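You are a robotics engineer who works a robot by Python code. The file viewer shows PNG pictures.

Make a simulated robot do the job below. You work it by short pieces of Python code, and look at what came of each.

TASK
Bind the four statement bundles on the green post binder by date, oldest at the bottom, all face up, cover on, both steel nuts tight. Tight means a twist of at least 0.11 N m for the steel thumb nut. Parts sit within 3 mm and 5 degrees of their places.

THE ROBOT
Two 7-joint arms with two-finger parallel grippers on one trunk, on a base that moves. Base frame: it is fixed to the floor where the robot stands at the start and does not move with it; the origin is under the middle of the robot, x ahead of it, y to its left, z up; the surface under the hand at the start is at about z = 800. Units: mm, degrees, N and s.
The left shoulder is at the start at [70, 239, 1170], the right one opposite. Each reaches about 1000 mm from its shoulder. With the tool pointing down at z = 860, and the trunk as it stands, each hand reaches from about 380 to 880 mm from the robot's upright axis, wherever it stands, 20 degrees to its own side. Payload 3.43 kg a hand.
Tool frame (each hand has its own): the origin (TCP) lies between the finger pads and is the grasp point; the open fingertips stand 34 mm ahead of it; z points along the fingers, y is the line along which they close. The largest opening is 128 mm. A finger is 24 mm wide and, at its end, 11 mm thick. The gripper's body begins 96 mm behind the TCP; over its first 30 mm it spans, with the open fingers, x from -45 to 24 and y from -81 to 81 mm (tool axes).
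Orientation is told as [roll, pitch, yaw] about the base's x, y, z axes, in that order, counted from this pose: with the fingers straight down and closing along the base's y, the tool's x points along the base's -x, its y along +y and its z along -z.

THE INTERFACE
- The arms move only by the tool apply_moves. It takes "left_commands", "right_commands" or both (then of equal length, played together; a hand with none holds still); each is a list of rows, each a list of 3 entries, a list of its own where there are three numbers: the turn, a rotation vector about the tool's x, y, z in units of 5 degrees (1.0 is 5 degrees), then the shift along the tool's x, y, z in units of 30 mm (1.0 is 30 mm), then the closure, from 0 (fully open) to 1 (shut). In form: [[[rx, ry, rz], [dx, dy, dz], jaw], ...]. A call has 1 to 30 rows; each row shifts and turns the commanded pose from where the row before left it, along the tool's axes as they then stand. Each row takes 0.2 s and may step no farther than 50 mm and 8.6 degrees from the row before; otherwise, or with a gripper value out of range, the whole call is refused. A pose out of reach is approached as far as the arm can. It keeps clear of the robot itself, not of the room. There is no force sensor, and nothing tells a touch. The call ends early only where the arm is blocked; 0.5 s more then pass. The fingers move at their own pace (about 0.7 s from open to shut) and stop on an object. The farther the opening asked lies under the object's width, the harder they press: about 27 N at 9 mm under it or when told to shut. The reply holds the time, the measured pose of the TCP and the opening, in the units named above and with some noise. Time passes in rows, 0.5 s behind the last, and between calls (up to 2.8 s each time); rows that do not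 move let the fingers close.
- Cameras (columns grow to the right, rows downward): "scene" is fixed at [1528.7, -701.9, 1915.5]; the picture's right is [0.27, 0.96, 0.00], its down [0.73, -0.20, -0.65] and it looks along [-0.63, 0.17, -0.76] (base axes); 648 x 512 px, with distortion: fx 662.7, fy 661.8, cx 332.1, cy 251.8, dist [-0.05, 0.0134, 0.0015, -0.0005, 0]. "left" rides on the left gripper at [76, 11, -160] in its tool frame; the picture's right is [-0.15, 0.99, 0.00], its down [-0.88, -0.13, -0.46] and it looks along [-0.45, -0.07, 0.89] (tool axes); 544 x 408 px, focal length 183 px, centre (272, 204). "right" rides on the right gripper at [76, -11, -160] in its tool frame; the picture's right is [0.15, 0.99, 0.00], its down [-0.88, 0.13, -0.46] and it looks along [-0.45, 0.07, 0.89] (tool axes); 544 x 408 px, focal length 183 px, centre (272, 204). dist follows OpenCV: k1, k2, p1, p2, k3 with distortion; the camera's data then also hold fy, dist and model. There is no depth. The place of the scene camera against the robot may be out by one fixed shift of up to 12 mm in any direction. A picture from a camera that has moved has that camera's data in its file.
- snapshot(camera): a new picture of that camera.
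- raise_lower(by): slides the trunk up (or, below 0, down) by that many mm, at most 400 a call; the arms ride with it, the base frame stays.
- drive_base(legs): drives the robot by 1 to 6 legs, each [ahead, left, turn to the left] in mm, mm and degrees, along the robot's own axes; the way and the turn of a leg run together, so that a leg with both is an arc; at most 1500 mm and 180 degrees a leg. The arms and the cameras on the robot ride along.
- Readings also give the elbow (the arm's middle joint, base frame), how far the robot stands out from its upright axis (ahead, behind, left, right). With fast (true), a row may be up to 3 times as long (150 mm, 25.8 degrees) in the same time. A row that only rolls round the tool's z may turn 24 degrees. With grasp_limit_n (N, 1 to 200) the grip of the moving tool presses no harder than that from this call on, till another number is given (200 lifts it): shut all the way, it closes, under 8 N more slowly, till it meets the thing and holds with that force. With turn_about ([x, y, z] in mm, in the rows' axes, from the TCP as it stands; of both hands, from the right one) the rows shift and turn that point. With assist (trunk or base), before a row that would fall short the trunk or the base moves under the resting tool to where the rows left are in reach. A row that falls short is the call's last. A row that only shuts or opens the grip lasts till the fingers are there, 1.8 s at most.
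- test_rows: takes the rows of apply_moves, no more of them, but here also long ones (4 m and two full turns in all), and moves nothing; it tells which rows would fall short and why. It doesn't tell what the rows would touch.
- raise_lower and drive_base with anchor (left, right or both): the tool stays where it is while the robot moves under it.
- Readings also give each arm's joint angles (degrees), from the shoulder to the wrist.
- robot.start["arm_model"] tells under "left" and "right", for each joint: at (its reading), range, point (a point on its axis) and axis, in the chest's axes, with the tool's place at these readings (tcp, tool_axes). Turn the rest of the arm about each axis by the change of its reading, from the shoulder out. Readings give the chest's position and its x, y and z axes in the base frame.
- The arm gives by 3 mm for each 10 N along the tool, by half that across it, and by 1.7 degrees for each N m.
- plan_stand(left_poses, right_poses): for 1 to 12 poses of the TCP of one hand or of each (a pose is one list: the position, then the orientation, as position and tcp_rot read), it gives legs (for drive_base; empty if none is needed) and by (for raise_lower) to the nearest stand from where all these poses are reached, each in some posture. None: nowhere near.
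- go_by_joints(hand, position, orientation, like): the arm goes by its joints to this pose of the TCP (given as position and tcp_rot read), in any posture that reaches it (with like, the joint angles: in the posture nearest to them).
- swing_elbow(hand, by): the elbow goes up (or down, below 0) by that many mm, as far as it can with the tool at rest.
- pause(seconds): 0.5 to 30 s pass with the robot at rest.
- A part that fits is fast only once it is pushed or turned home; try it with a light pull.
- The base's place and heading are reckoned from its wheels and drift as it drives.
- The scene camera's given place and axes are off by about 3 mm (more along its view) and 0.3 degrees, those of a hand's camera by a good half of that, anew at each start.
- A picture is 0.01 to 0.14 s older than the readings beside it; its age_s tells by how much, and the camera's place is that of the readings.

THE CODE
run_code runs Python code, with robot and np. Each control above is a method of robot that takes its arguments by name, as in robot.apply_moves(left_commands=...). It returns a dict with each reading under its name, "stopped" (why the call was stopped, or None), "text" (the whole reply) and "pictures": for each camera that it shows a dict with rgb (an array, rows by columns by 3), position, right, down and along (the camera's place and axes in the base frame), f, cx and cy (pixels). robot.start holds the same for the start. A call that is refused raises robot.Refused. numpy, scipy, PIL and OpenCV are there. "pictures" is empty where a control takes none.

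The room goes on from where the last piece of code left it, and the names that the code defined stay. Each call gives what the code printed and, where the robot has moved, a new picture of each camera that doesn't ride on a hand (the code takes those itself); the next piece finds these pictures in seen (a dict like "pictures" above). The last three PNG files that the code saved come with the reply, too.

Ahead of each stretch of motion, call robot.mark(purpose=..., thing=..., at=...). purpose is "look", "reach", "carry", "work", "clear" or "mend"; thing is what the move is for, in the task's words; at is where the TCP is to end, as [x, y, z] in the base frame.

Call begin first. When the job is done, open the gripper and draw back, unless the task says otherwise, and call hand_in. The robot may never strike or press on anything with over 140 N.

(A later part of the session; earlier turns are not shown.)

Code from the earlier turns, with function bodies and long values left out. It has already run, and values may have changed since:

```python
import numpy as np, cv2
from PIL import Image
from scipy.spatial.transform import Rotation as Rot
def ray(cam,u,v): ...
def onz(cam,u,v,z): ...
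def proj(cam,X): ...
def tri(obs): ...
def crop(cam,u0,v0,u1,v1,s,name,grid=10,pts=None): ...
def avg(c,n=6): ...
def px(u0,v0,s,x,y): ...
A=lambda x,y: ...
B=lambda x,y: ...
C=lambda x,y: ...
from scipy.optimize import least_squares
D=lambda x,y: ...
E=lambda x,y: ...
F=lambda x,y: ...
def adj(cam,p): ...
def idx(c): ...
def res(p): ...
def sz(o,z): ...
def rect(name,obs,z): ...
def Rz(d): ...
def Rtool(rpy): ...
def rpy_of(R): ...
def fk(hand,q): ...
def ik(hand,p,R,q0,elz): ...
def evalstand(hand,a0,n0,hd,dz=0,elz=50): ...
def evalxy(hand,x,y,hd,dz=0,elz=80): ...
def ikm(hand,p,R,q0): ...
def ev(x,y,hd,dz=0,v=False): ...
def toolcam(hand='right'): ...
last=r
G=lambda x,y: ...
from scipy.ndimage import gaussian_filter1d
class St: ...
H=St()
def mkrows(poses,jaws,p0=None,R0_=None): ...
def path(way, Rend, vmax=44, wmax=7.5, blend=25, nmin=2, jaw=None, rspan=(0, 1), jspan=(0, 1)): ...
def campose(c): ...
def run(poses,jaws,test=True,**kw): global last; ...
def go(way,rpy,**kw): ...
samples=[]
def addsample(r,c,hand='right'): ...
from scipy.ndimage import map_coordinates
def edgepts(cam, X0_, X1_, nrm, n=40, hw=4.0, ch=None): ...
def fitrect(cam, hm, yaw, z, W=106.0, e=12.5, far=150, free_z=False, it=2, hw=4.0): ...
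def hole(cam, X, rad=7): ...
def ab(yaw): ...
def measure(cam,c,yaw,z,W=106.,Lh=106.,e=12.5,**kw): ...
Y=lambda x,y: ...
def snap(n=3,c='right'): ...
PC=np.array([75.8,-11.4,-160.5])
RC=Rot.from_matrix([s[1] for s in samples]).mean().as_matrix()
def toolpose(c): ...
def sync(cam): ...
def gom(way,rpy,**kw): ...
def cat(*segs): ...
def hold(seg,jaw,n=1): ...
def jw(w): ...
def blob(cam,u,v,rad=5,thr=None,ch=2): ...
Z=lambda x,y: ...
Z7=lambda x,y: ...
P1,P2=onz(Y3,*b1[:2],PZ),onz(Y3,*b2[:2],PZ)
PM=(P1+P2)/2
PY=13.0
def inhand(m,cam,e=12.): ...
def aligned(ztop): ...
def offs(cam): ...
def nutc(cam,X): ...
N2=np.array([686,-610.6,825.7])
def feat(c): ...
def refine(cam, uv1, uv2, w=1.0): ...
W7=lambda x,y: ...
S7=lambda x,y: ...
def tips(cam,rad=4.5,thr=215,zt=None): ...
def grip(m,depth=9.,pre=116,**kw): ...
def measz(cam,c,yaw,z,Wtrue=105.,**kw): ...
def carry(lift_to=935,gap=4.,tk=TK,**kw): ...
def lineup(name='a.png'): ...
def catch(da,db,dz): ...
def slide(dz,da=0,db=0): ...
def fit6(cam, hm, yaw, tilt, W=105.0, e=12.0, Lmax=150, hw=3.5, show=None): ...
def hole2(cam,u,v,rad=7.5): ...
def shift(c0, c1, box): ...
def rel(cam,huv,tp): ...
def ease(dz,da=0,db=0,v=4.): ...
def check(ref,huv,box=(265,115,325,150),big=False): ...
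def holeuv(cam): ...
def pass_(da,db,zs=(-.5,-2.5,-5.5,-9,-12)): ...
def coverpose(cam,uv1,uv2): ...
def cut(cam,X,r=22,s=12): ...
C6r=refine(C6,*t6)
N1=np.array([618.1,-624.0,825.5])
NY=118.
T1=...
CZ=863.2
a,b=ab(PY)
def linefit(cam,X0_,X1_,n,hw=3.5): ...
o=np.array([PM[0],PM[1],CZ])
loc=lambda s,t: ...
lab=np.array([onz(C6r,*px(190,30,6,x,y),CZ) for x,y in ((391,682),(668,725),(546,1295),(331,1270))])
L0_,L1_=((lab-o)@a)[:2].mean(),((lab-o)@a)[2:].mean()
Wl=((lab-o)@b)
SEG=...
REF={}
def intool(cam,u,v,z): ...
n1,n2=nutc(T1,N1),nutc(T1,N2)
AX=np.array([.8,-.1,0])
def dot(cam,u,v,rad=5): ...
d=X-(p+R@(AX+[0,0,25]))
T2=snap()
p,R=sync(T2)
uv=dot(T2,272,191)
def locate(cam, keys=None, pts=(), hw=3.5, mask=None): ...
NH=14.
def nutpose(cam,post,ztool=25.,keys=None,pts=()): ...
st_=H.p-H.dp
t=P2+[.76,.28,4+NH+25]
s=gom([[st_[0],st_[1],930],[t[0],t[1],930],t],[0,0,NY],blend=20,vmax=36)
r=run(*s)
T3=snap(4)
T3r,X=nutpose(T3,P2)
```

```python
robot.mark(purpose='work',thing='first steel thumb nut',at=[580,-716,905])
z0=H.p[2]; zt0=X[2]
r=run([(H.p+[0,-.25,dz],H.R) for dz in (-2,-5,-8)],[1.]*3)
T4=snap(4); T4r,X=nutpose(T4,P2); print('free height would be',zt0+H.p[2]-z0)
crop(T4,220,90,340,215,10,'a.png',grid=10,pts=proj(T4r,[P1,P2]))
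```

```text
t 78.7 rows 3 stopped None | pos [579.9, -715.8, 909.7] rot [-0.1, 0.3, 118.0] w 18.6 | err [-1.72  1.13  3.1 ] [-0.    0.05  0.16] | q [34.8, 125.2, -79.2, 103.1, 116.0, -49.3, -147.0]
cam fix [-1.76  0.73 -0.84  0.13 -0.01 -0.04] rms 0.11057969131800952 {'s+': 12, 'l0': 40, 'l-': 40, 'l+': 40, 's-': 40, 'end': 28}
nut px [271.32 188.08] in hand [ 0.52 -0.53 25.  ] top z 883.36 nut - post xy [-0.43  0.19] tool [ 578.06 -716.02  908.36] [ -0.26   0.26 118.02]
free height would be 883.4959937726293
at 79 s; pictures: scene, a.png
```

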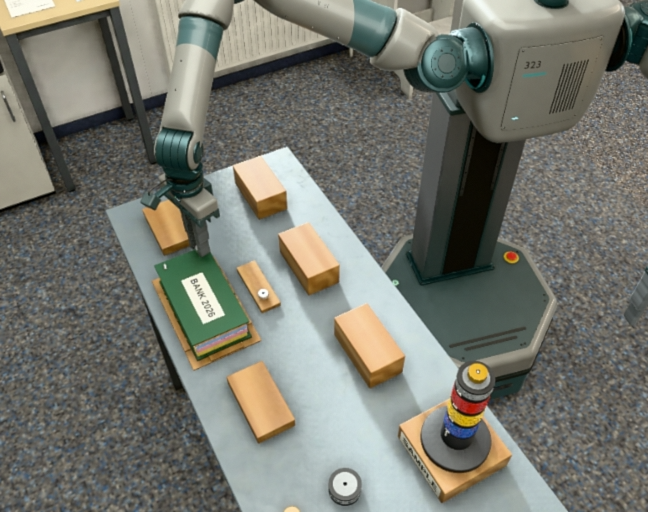

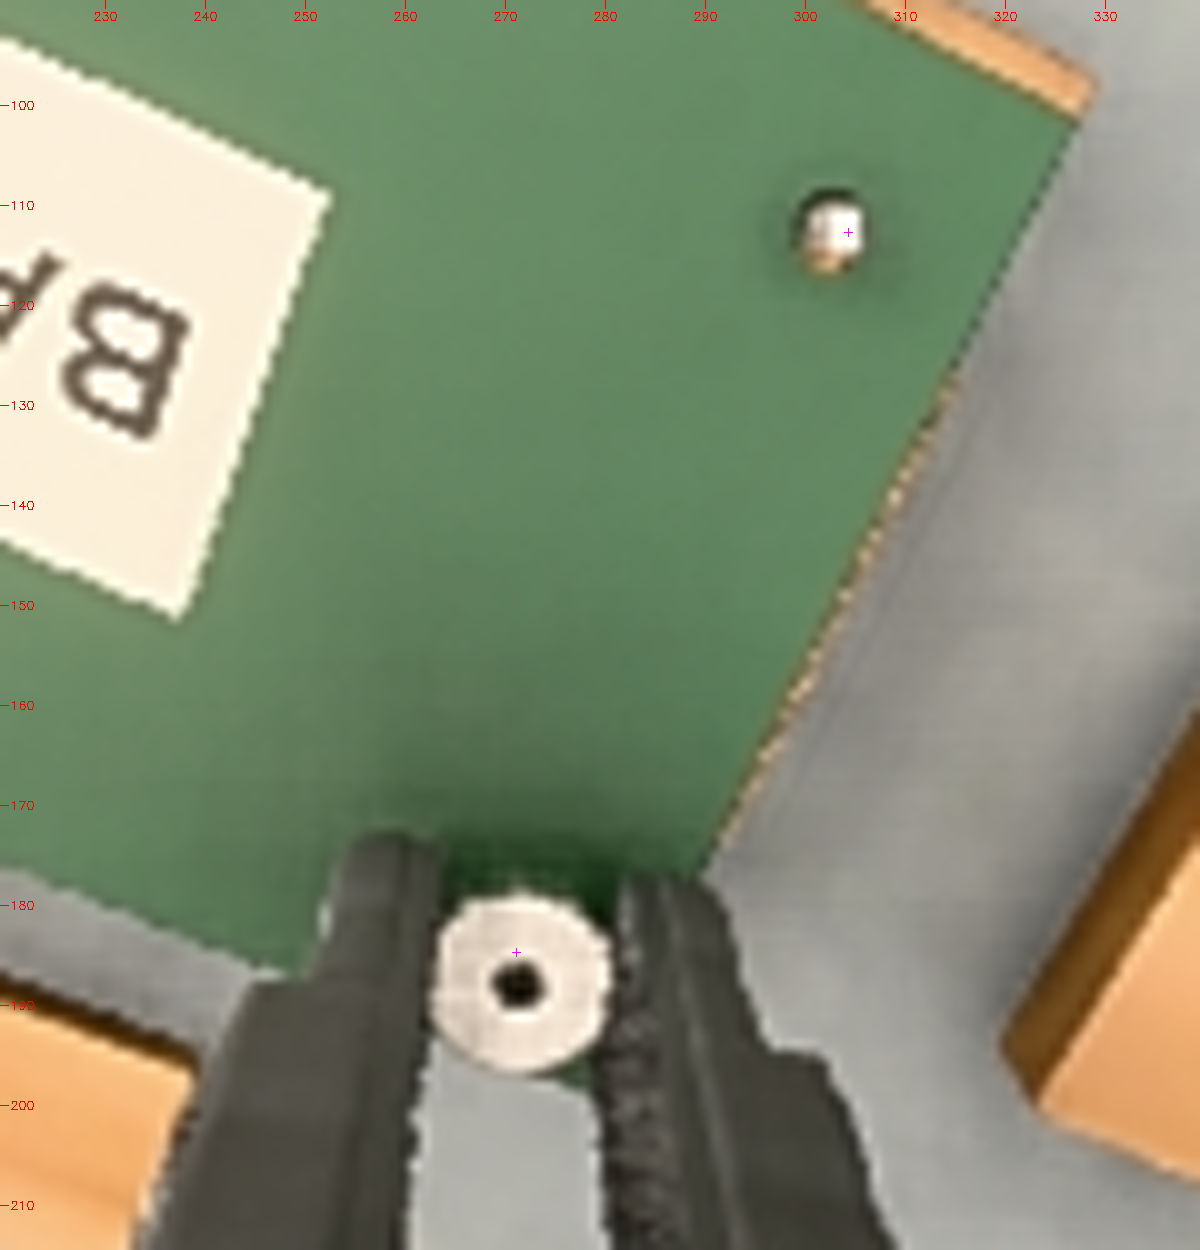

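```python
r=run([(H.p+[.15,0,dz],H.R) for dz in (-2,-4.2)],[1.]*2)
T5=snap(4); T5r,X=nutpose(T5,P2); print('free height would be',zt0+H.p[2]-z0)
crop(T5,220,90,340,215,10,'a.png',grid=10,pts=proj(T5r,[P1,P2]))
```

```text
t 79.6 rows 2 stopped None | pos [580.1, -715.7, 906.0] rot [-0.1, 0.3, 118.0] w 18.6 | err [-1.67  1.23  3.6 ] [-0.    0.05  0.16] | q [34.8, 124.9, -79.5, 103.1, 115.7, -48.9, -146.7]
cam fix [-2.49  1.37 -0.09  0.04 -0.01 -0.  ] rms 0.11927654715664682 {'s+': 11, 'l0': 40, 'l-': 40, 'l+': 40, 's-': 40, 'end': 28}
nut px [271.35 188.03] in hand [ 0.57 -0.51 25.  ] top z 879.79 nut - post xy [-0.08  0.56] tool [ 578.45 -715.53  904.78] [ -0.1    0.31 118.06]
free height would be 879.2959937726292
at 80 s; pictures: scene, a.png
```

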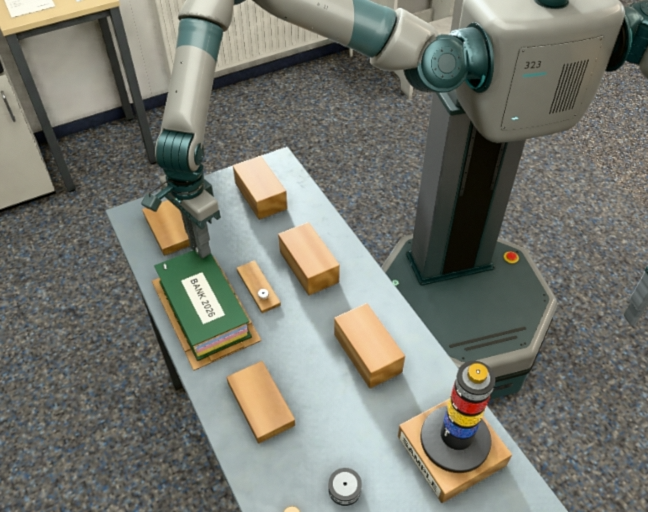

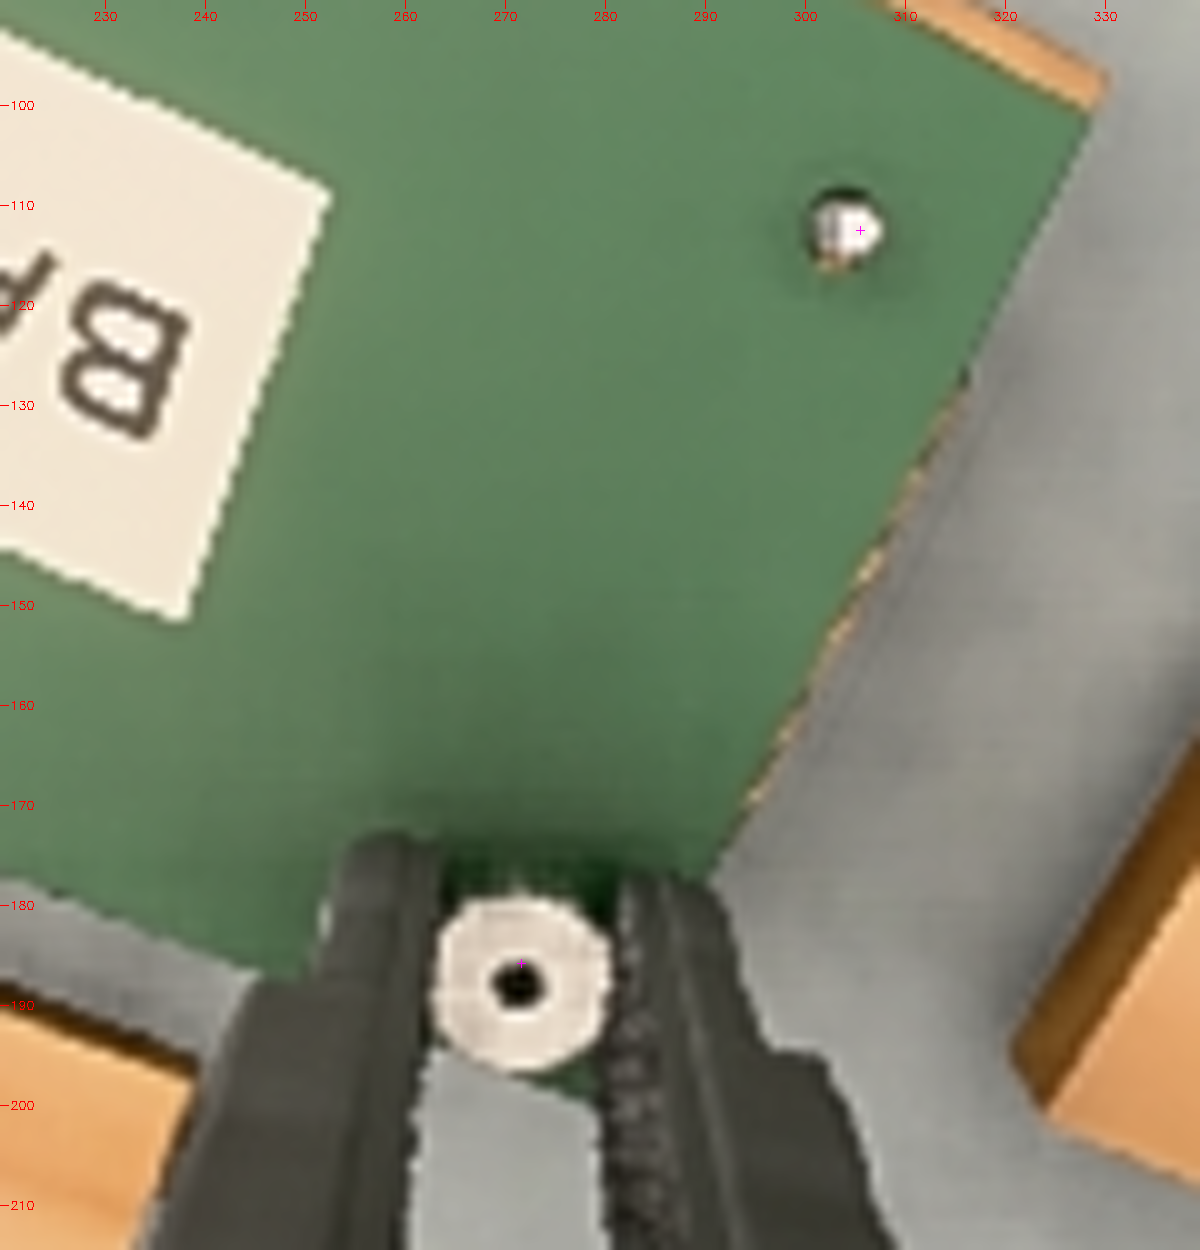

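```python
r=run([(H.p+[0,-.1,-2.6],H.R)],[1.])
T6=snap(4); T6r,X=nutpose(T6,P2); print('free height would be',zt0+H.p[2]-z0)
crop(T6,220,90,340,215,10,'a.png',grid=10,pts=proj(T6r,[P1,P2]))
```

```text
t 80.1 rows 1 stopped None | pos [580.1, -714.6, 903.7] rot [-0.1, 0.2, 118.0] w 18.6 | err [-1.67  2.43  3.9 ] [-0.   -0.05  0.16] | q [34.9, 124.7, -79.7, 103.0, 115.7, -48.8, -146.8]
cam fix [-0.65  1.16 -0.4   0.11 -0.01 -0.06] rms 0.09699588951427222 {'s+': 11, 'l0': 40, 'l-': 40, 'l+': 40, 's-': 40, 'end': 27}
nut px [271.36 188.3 ] in hand [ 0.27 -0.45 25.  ] top z 878.37 nut - post xy [0.03 0.49] tool [ 578.78 -715.95  903.37] [ -0.18   0.07 118.04]
free height would be 876.6959937726291
at 80 s; pictures: scene, a.png
```

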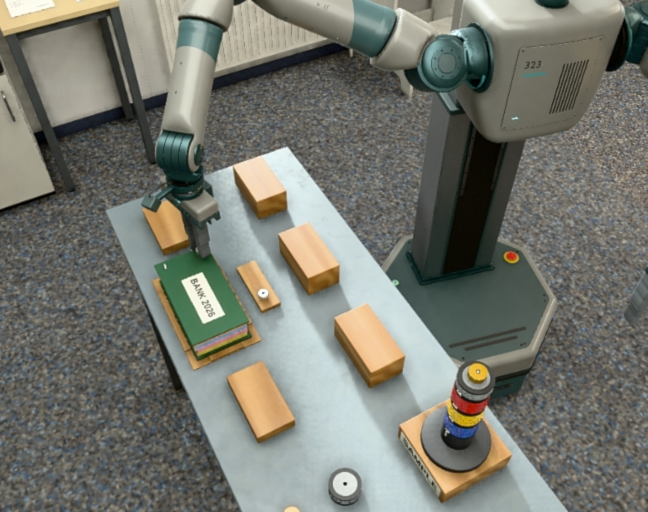

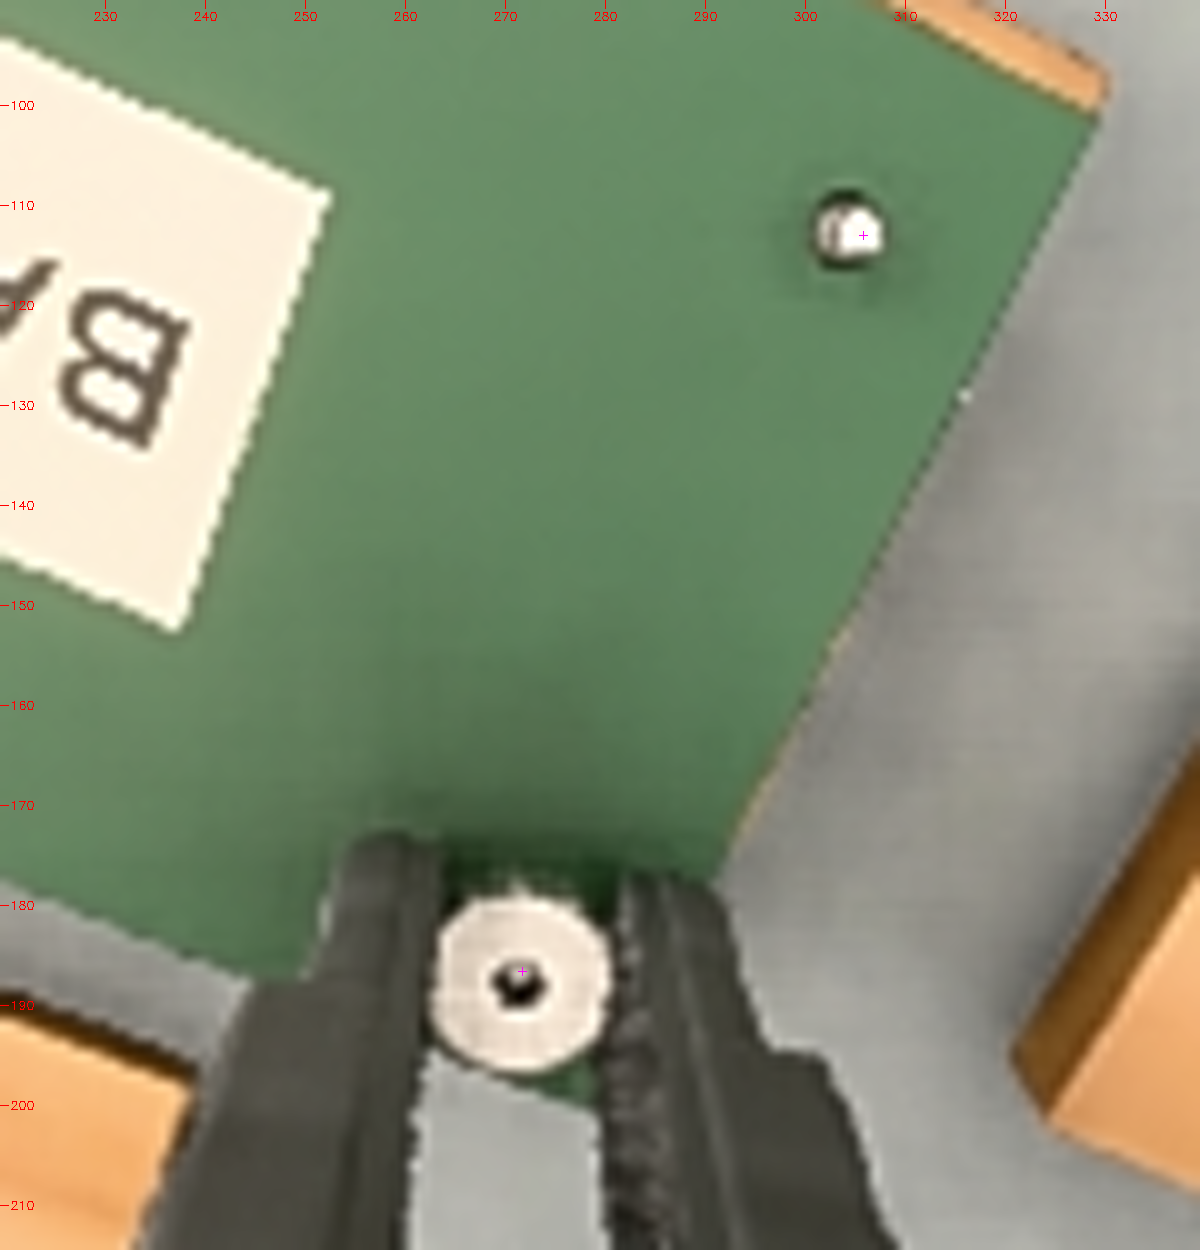

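```python
def roll(deg,jaw=None,step=23.5,pre=(),post=(),**kw):
    n=int(np.ceil(abs(deg)/step)); j=H.jaw if jaw is None else jaw
    poses=[(H.p.copy(),H.R@Rz(deg*(i+1)/n)) for i in range(n)]
    return run(poses,[j]*n,**kw)
def yawerr(c):
    p,R=toolpose(c); return np.degrees(Rot.from_matrix(H.R.T@R).as_rotvec())
def look(post,name='a.png'):
    c=snap(4); cr,X=nutpose(c,post)
    Rr=Rtool(last['right_tcp_rot'])
    print('twist: reading',np.degrees(Rot.from_matrix(H.R.T@Rr).as_rotvec()),'camera pose',yawerr(c),'picture',yawerr(cr),'cmd z - tool z',H.p[2]-toolpose(cr)[0][2],[l[-18:] for l in last['text'].split('\n') if 'allow' in l])
    crop(c,180,80,370,245,6,name,grid=20); return c,cr,X
print(yawerr(T6),yawerr(T6r),yawerr(T5),yawerr(T4),H.p[2]-toolpose(T6r)[0][2])
r=roll(164,grasp_limit_n=20)
T7,T7r,X=look(P2)
crop(avg('scene',6),160,200,250,290,12,'b.png')
```

```text
[ 0.02 -0.08 -0.26] [ 0.08 -0.18 -0.2 ] [-0.02  0.08 -0.22] [ 0.09  0.12 -0.22] -3.571270125126034
t 82.0 rows 7 stopped None | pos [580.3, -715.0, 903.6] rot [-0.2, -0.2, -46.2] w 18.7 | err [-1.47  2.03  3.8 ] [-0.22  0.07 -0.04] | q [0.5, 129.5, -74.5, 103.1, 154.5, -29.6, -11.5]
cam fix [ 2.04  2.   -0.42  0.01 -0.02 -3.21] rms 0.3919859536176872 {'s+': 22, 'end': 1}
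nut px [271.83 186.71] in hand [ 2.19 -0.22 25.  ] top z 876.68 nut - post xy [-1.96  0.29] tool [ 578.99 -717.63  901.68] [ -0.11  -0.1  -49.49]
twist: reading [0.22 0.07 0.04] camera pose [0.15 0.18 0.12] picture [0.14 0.18 3.33] cmd z - tool z -1.8835007121311946 ['f: [190.0, -190.0]']
at 82 s; pictures: scene, a.png, b.png
```

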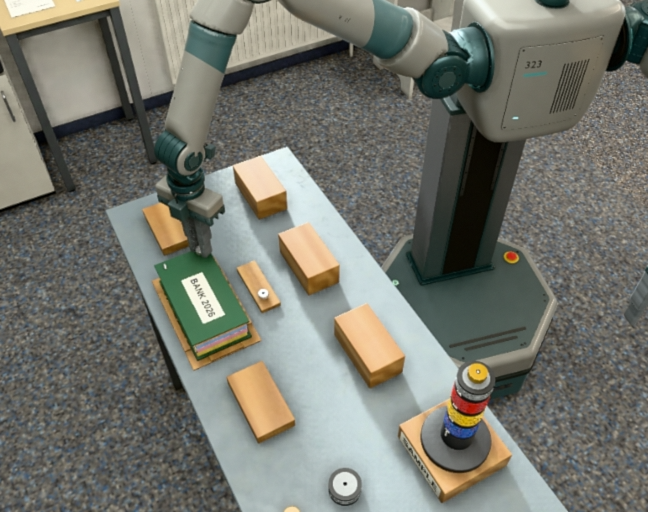

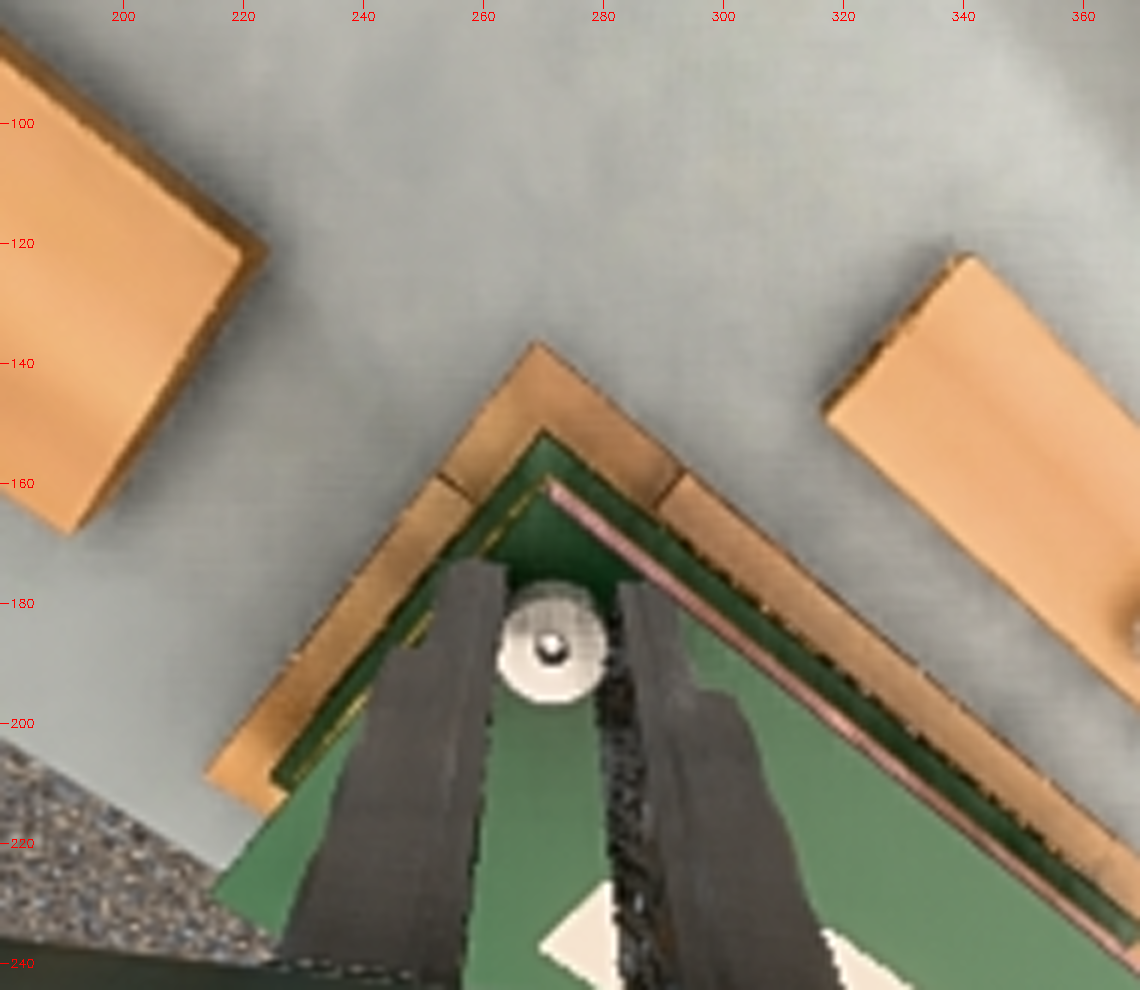

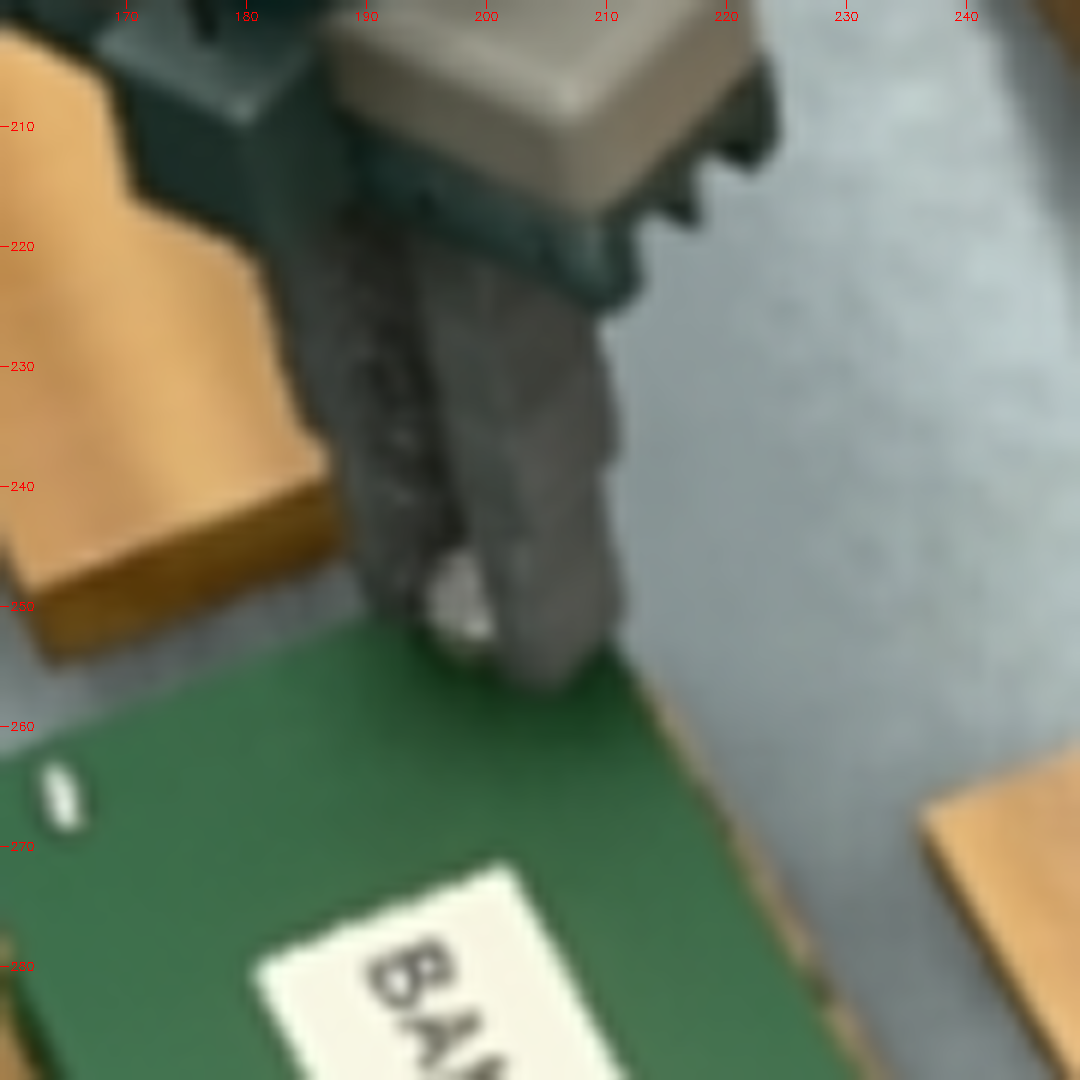

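```python
def stroke(deg,dz=0.,step=23.5,**kw):
    poses=[]; p=H.p.copy(); R=H.R.copy()
    if dz:
        p=p+[0,0,dz]; R=R@Rz(8*np.sign(deg)); poses.append((p,R)); deg-=8*np.sign(deg)
    n=int(np.ceil(abs(deg)/step)); poses+=[(p.copy(),R@Rz(deg*(i+1)/n)) for i in range(n)]
    return run(poses,[H.jaw]*len(poses),**kw)
def look2(name='a.png'):
    c=snap(4); Rr=Rtool(last['right_tcp_rot'])
    print('twist: reading',np.degrees(Rot.from_matrix(H.R.T@Rr).as_rotvec()),'camera pose',yawerr(c),'tool z',toolpose(c)[0][2],last['right_position'][2],'cmd',H.p[2],[l[-18:] for l in last['text'].split('\n') if 'allow' in l])
    crop(c,180,80,370,245,6,name,grid=20); return c
def strip(cs,name='c.png'):
    Image.fromarray(np.hstack([cv2.resize(np.ascontiguousarray(c['rgb'][168:206,254:290]),None,fx=11,fy=11,interpolation=cv2.INTER_CUBIC) for c in cs])).save(name)
r=stroke(170,dz=-.8)
T8=look2(); strip([T5,T6,T7,T8])
crop(avg('scene',6),160,200,250,290,12,'b.png')
```

```text
t 84.3 rows 8 stopped None | pos [580.9, -716.3, 903.4] rot [-0.1, 0.1, 143.9] w 18.7 | err [-0.87  0.73  4.4 ] [-0.12 -0.17  0.06] | q [-2.8, 129.9, -74.3, 102.8, 161.3, -28.8, 152.4]
twist: reading [ 0.12 -0.17 -0.06] camera pose [ 0.17 -0.05 -0.15] tool z 903.0893624189882 903.4 cmd 899.0 ['of: [20.0, -360.0]']
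at 84 s; pictures: scene, a.png, c.png, b.png
```

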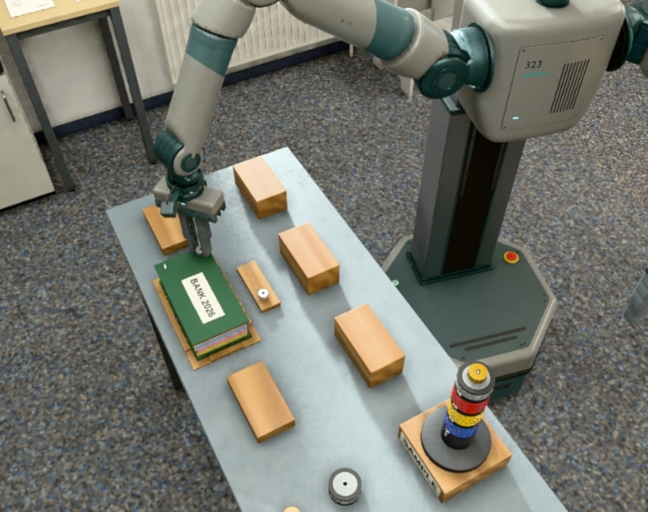

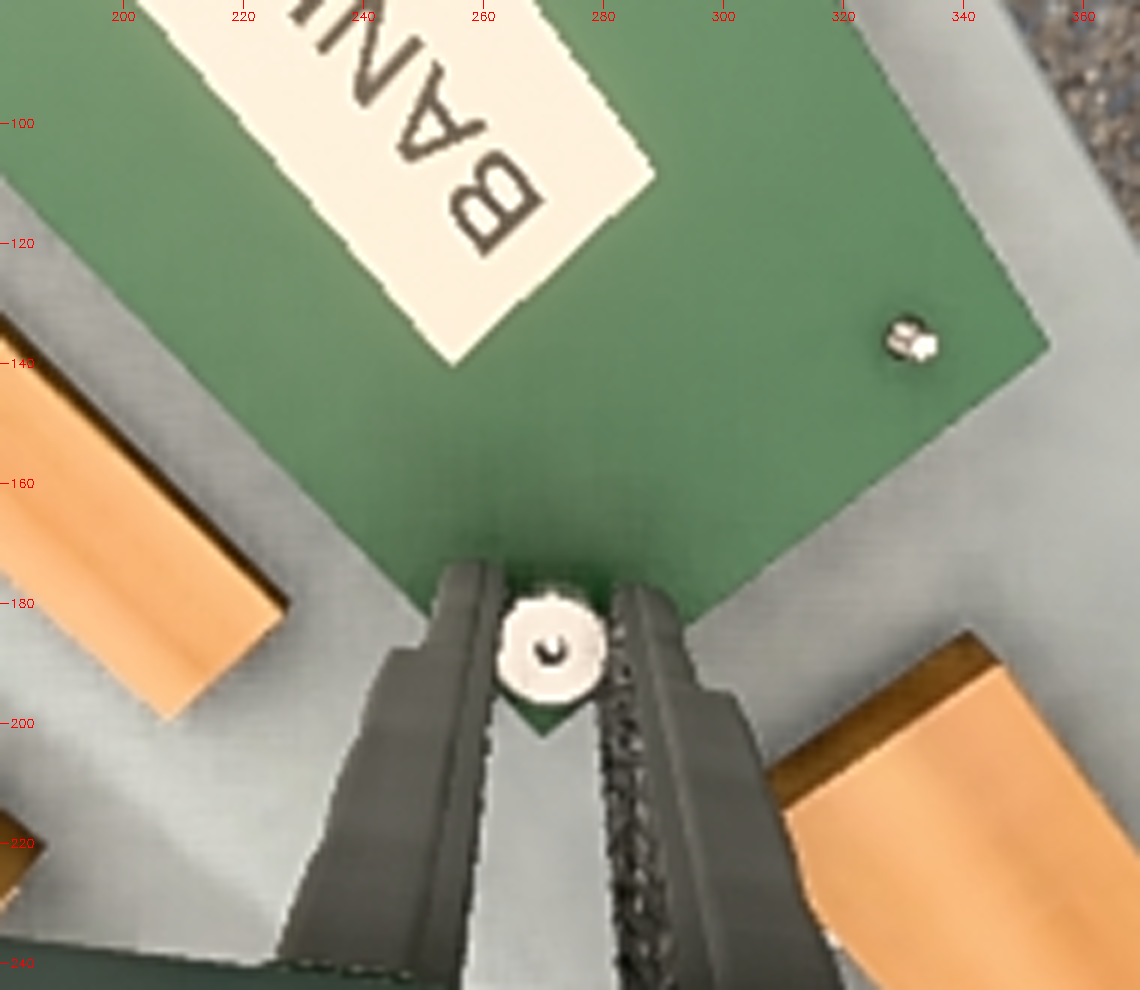

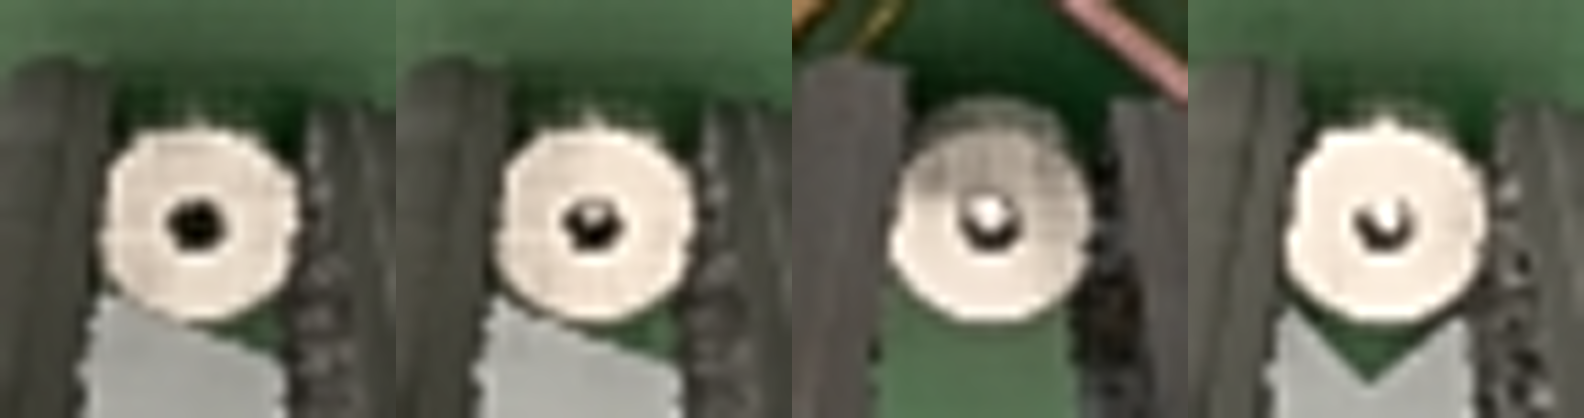

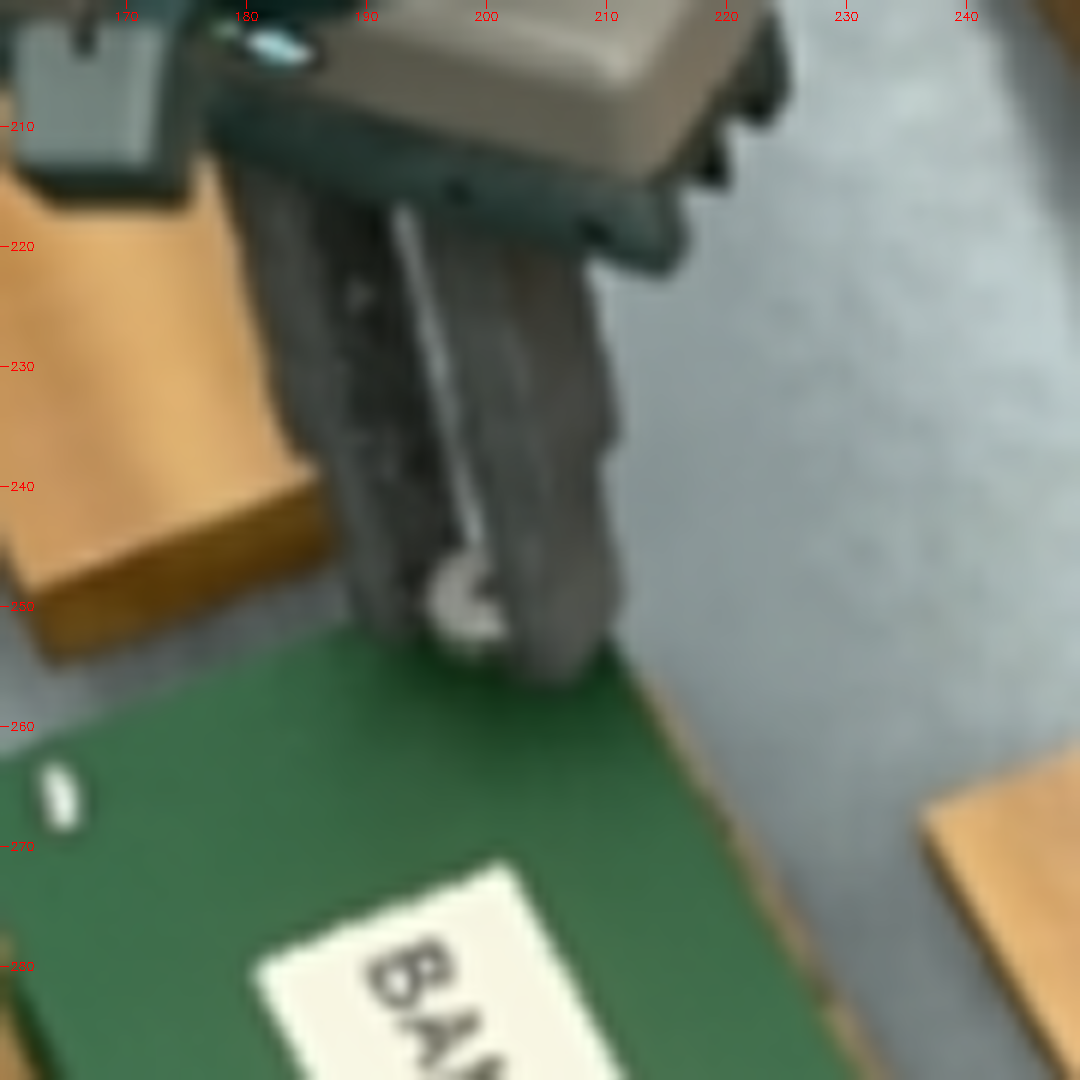

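```python
def nutedge(cam,u=271.4,v=188.):
    # centre of the nut's top from its rim (the far half and the sides that are free)
    im=cam['rgb'].astype(float).min(-1); pts=[]
    for ang in np.radians(np.r_[np.arange(35,146,5),np.arange(215,240,5),np.arange(300,326,5)]):
        s=np.arange(5.5,12,.05); val=map_coordinates(im,[v+s*np.sin(ang),u+s*np.cos(ang)],order=1); k=np.argmin(np.gradient(gaussian_filter1d(val,6)))
        pts.append((u+s[k]*np.cos(ang),v+s[k]*np.sin(ang)))
    Q=np.array([intool(cam,a_,b_,25)[:2] for a_,b_ in pts])
    s=least_squares(lambda x:np.linalg.norm(Q-x[:2],axis=1)-x[2],[0,0,10.5],loss='soft_l1',f_scale=.2); return s.x
for c in (T4,T5,T6,T8):
    cr=locate(c); p,R=toolpose(cr); e=nutedge(c); print('tool',p,rpy_of(R),'nut rim',e,'nut xy - post',(p+R@np.r_[e[:2],25]-P2)[:2])
```

```text
cam fix [-1.76  0.73 -0.84  0.13 -0.01 -0.04] rms 0.11057969131800952 {'s+': 12, 'l0': 40, 'l-': 40, 'l+': 40, 's-': 40, 'end': 28}
tool [ 578.06 -716.02  908.36] [ -0.26   0.26 118.02] nut rim [ 0.73 -0.34 10.32] nut xy - post [-0.5  -0.09]
cam fix [-2.49  1.37 -0.09  0.04 -0.01 -0.  ] rms 0.11927654715664682 {'s+': 11, 'l0': 40, 'l-': 40, 'l+': 40, 's-': 40, 'end': 28}
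tool [ 578.45 -715.53  904.78] [ -0.1    0.31 118.06] nut rim [ 0.75 -0.3  10.31] nut xy - post [-0.18  0.3 ]
cam fix [-0.65  1.16 -0.4   0.11 -0.01 -0.06] rms 0.09699588951427222 {'s+': 11, 'l0': 40, 'l-': 40, 'l+': 40, 's-': 40, 'end': 27}
tool [ 578.78 -715.95  903.37] [ -0.18   0.07 118.04] nut rim [ 0.73 -0.39 10.38] nut xy - post [0.19 0.05]
cam fix [-2.28  1.63 -0.56  0.   -0.02 -0.01] rms 0.11144803527633011 {'s+': 17, 'l0': 40, 'l-': 31, 'l+': 40, 's-': 40, 'end': 24}
tool [ 578.59 -716.13  902.51] [ -0.16   0.23 143.98] nut rim [ 0.53 -0.52 10.47] nut xy - post [0.09 0.43]
at 84 s; pictures: none, as the robot has not moved
```

```python
def rewind(deg=-350,up=1.2,step=23.5,w=31):
    p=H.p+[0,0,up]; R=H.R.copy(); poses=[(H.p.copy(),R),(p,R@Rz(-4))]; R=R@Rz(-4); deg+=4
    n=int(np.ceil(abs(deg)/step)); poses+=[(p.copy(),R@Rz(deg*(i+1)/n)) for i in range(n)]
    jaws=[jw(w)]*len(poses); poses.append(poses[-1]); jaws.append(1.)
    return run(poses,jaws)
def where(c,post):
    cr=locate(c); p,R=toolpose(cr); e=nutedge(c); print('  tool',p,rpy_of(R),'twist by picture',yawerr(cr),'nut rim',e,'nut xy - post',(p+R@np.r_[e[:2],25]-post)[:2],'cmd z',H.p[2]); return p,R
r=rewind()
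if r:
    T9=look2(); where(T9,P2)
    if 17<last['right_width']<20.5:
        r=stroke(350,dz=-1.2); T10=look2('b.png'); where(T10,P2); strip([T6,T8,T9,T10])
```

```text
t 89.0 rows 18 stopped None | pos [580.7, -715.8, 902.9] rot [-0.2, -0.1, 134.1] w 19.4 | err [-1.07  1.23  2.7 ] [-0.18 -0.37  0.26] | q [59.7, 122.7, -86.0, 102.7, 101.9, -65.3, -156.5]
twist: reading [ 0.18 -0.37 -0.25] camera pose [ 0.1  -0.44 -0.48] tool z 902.1005811991885 902.9 cmd 900.2 ['of: [360.0, -10.0]']
cam fix [-1.99  1.45  0.28  0.01 -0.1  -0.09] rms 0.12377836456243647 {'s+': 16, 'l0': 40, 'l-': 36, 'l+': 40, 's-': 40, 'end': 24}
  tool [ 578.45 -715.77  902.29] [ -0.2   -0.11 134.23] twist by picture [ 0.18 -0.38 -0.39] nut rim [ 1.02 -0.36 10.57] nut xy - post [0.1 0.3] cmd z 900.2
t 92.9 rows 16 stopped None | pos [580.0, -715.5, 901.6] rot [-0.2, 0.1, 144.2] w 18.9 | err [-1.77  1.53  2.6 ] [-0.22 -0.17  0.36] | q [1.5, 129.4, -74.6, 102.9, 153.6, -30.4, 158.6]
twist: reading [ 0.22 -0.17 -0.36] camera pose [ 0.25 -0.26 -0.41] tool z 901.4437904085135 901.6 cmd 899.0 ['of: [20.0, -360.0]']
cam fix [-2.94  1.   -0.2  -0.01 -0.01 -0.15] rms 0.09724550633936316 {'s+': 18, 'l0': 40, 'l-': 30, 'l+': 40, 's-': 40, 'end': 24}
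  tool [ 577.8  -715.53  901.22] [ -0.23   0.03 144.11] twist by picture [ 0.25 -0.24 -0.26] nut rim [ 1.62 -0.42 10.6 ] nut xy - post [0.07 0.39] cmd z 899.0
at 93 s; pictures: scene, a.png, b.png, c.png
```

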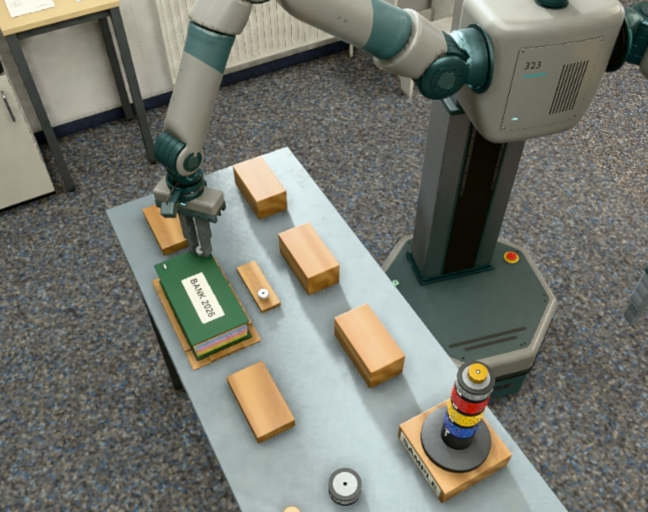

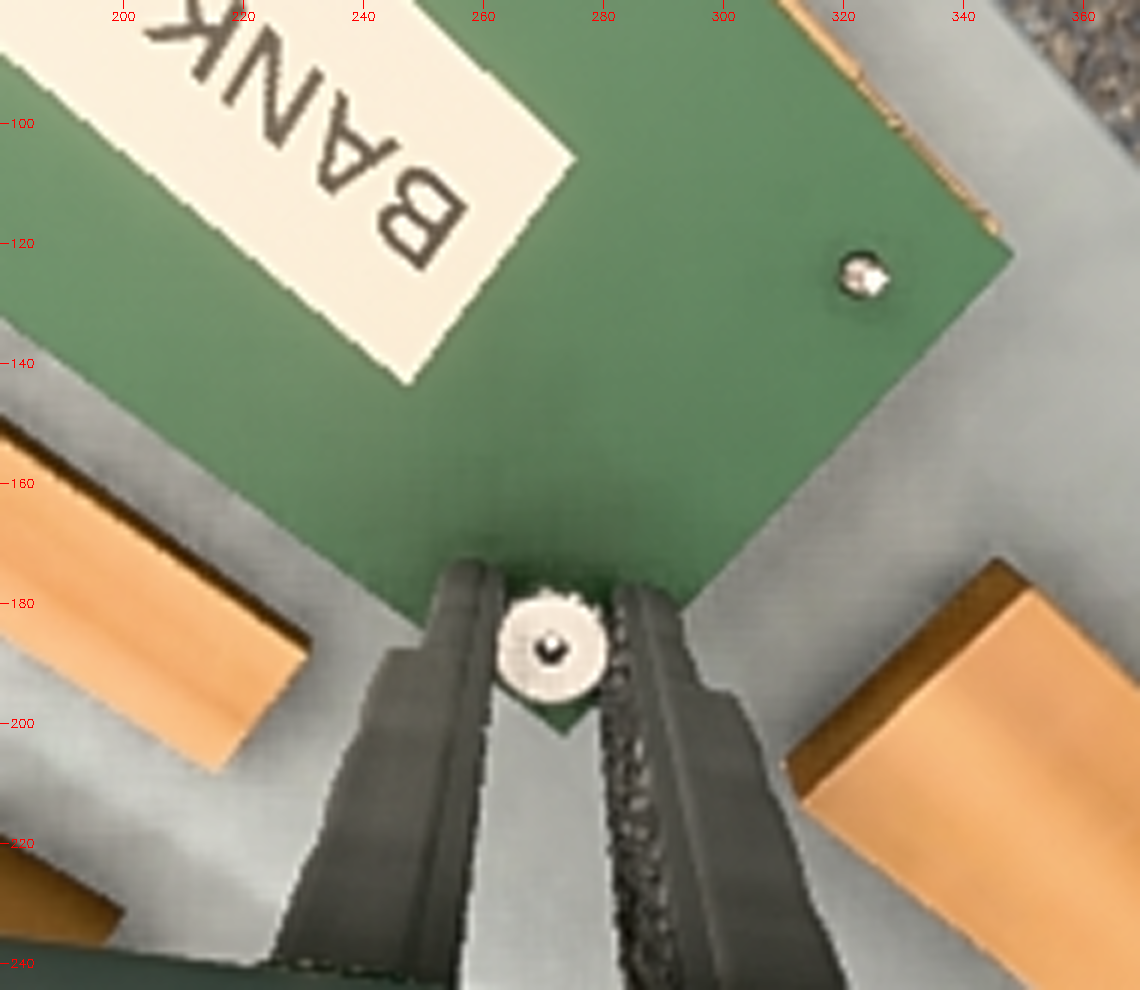

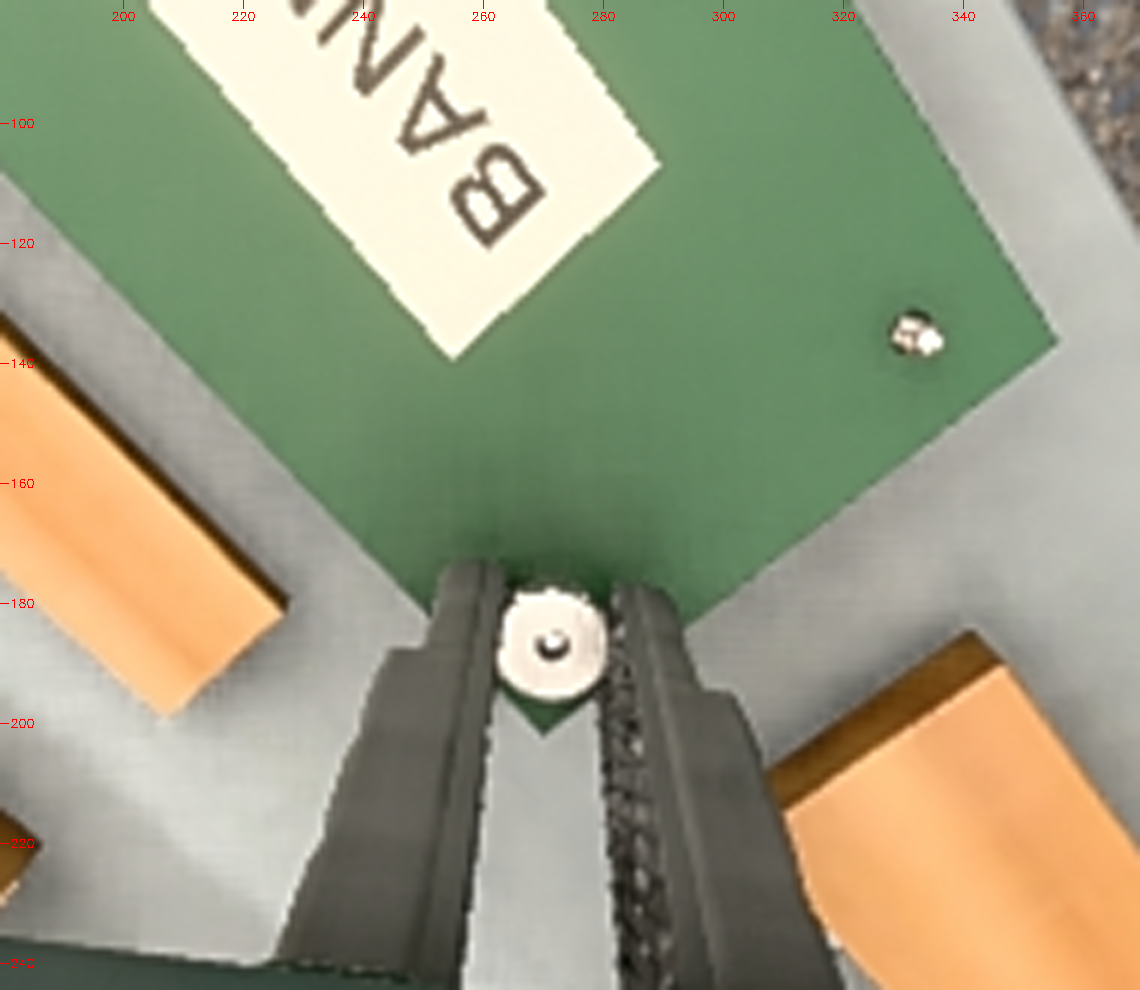

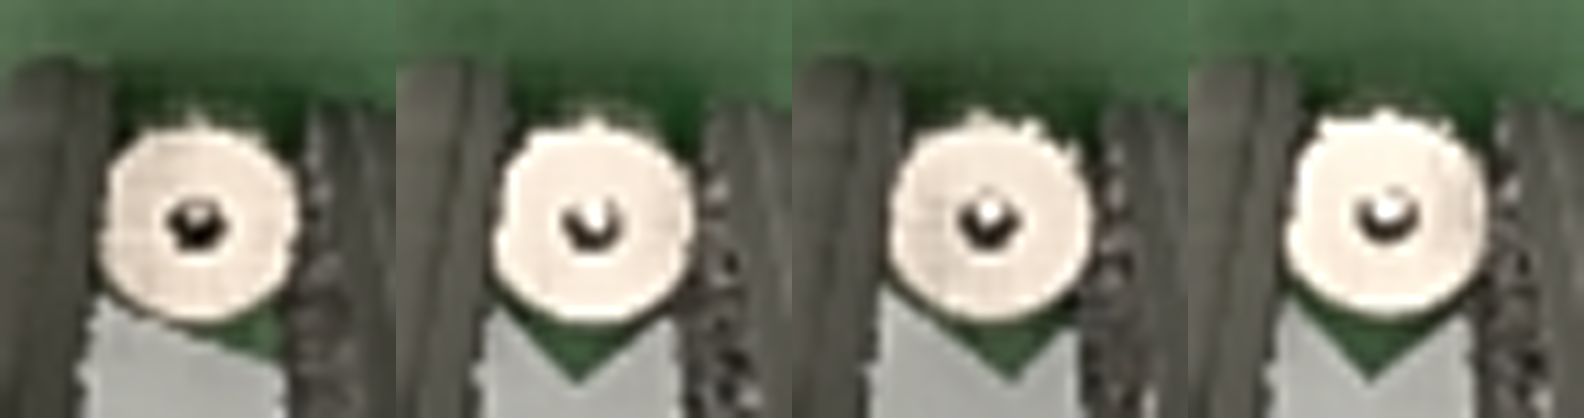

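```python
r=roll(15,grasp_limit_n=200)
T11=look2(); pa,Ra=where(T11,P2)
r=run([(H.p.copy(),H.R)],[jw(31)])
T12=look2('b.png'); pb,Rb=where(T12,P2)
print('spring-back on opening (deg)',np.degrees(Rot.from_matrix(Ra.T@Rb).as_rotvec()),pb-pa)
strip([T8,T10,T11,T12])
```

```text
t 93.9 rows 1 stopped None | pos [580.2, -715.4, 901.5] rot [-0.1, -0.1, 129.0] w 18.8 | err [-1.57  1.63  2.5 ] [-0.05 -0.37  0.16] | q [-2.4, 129.8, -74.2, 102.8, 160.1, -29.1, 168.4]
twist: reading [ 0.05 -0.37 -0.16] camera pose [ 0.05 -0.26 -0.19] tool z 900.5740065812274 901.5 cmd 899.0 [' of: [0.0, -360.0]']
cam fix [-1.47  1.05  0.65  0.02 -0.07 -0.06] rms 0.13827406323229147 {'s+': 14, 'l0': 40, 'l-': 40, 'l+': 40, 's-': 40, 'end': 26}
  tool [ 578.1  -715.08  901.18] [ -0.16   0.03 128.97] twist by picture [ 0.11 -0.23 -0.13] nut rim [ 1.54 -0.33 10.45] nut xy - post [0.03 0.41] cmd z 899.0
t 94.7 rows 1 stopped None | pos [580.0, -715.5, 902.4] rot [0.0, -0.2, 129.0] w 30.6 | err [-1.77  1.53  3.4 ] [ 0.05 -0.47  0.16] | q [-2.4, 129.8, -74.2, 102.6, 160.1, -29.2, 168.4]
twist: reading [-0.05 -0.47 -0.16] camera pose [ 0.01 -0.37 -0.25] tool z 901.4315134359147 902.4 cmd 899.0 [' of: [0.0, -360.0]']
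cam fix [-2.6   0.89 -0.37  0.03 -0.04 -0.16] rms 0.11760596191051643 {'s+': 12, 'l0': 40, 'l-': 40, 'l+': 40, 's-': 40, 'end': 25}
  tool [ 578.25 -715.89  901.05] [ -0.11  -0.11 128.93] twist by picture [ 0.06 -0.37 -0.09] nut rim [ 0.7  -0.86 10.57] nut xy - post [0.01 0.64] cmd z 899.0
spring-back on opening (deg) [-0.05 -0.14  0.04] [ 0.15 -0.8  -0.13]
at 95 s; pictures: scene, a.png, b.png, c.png
```

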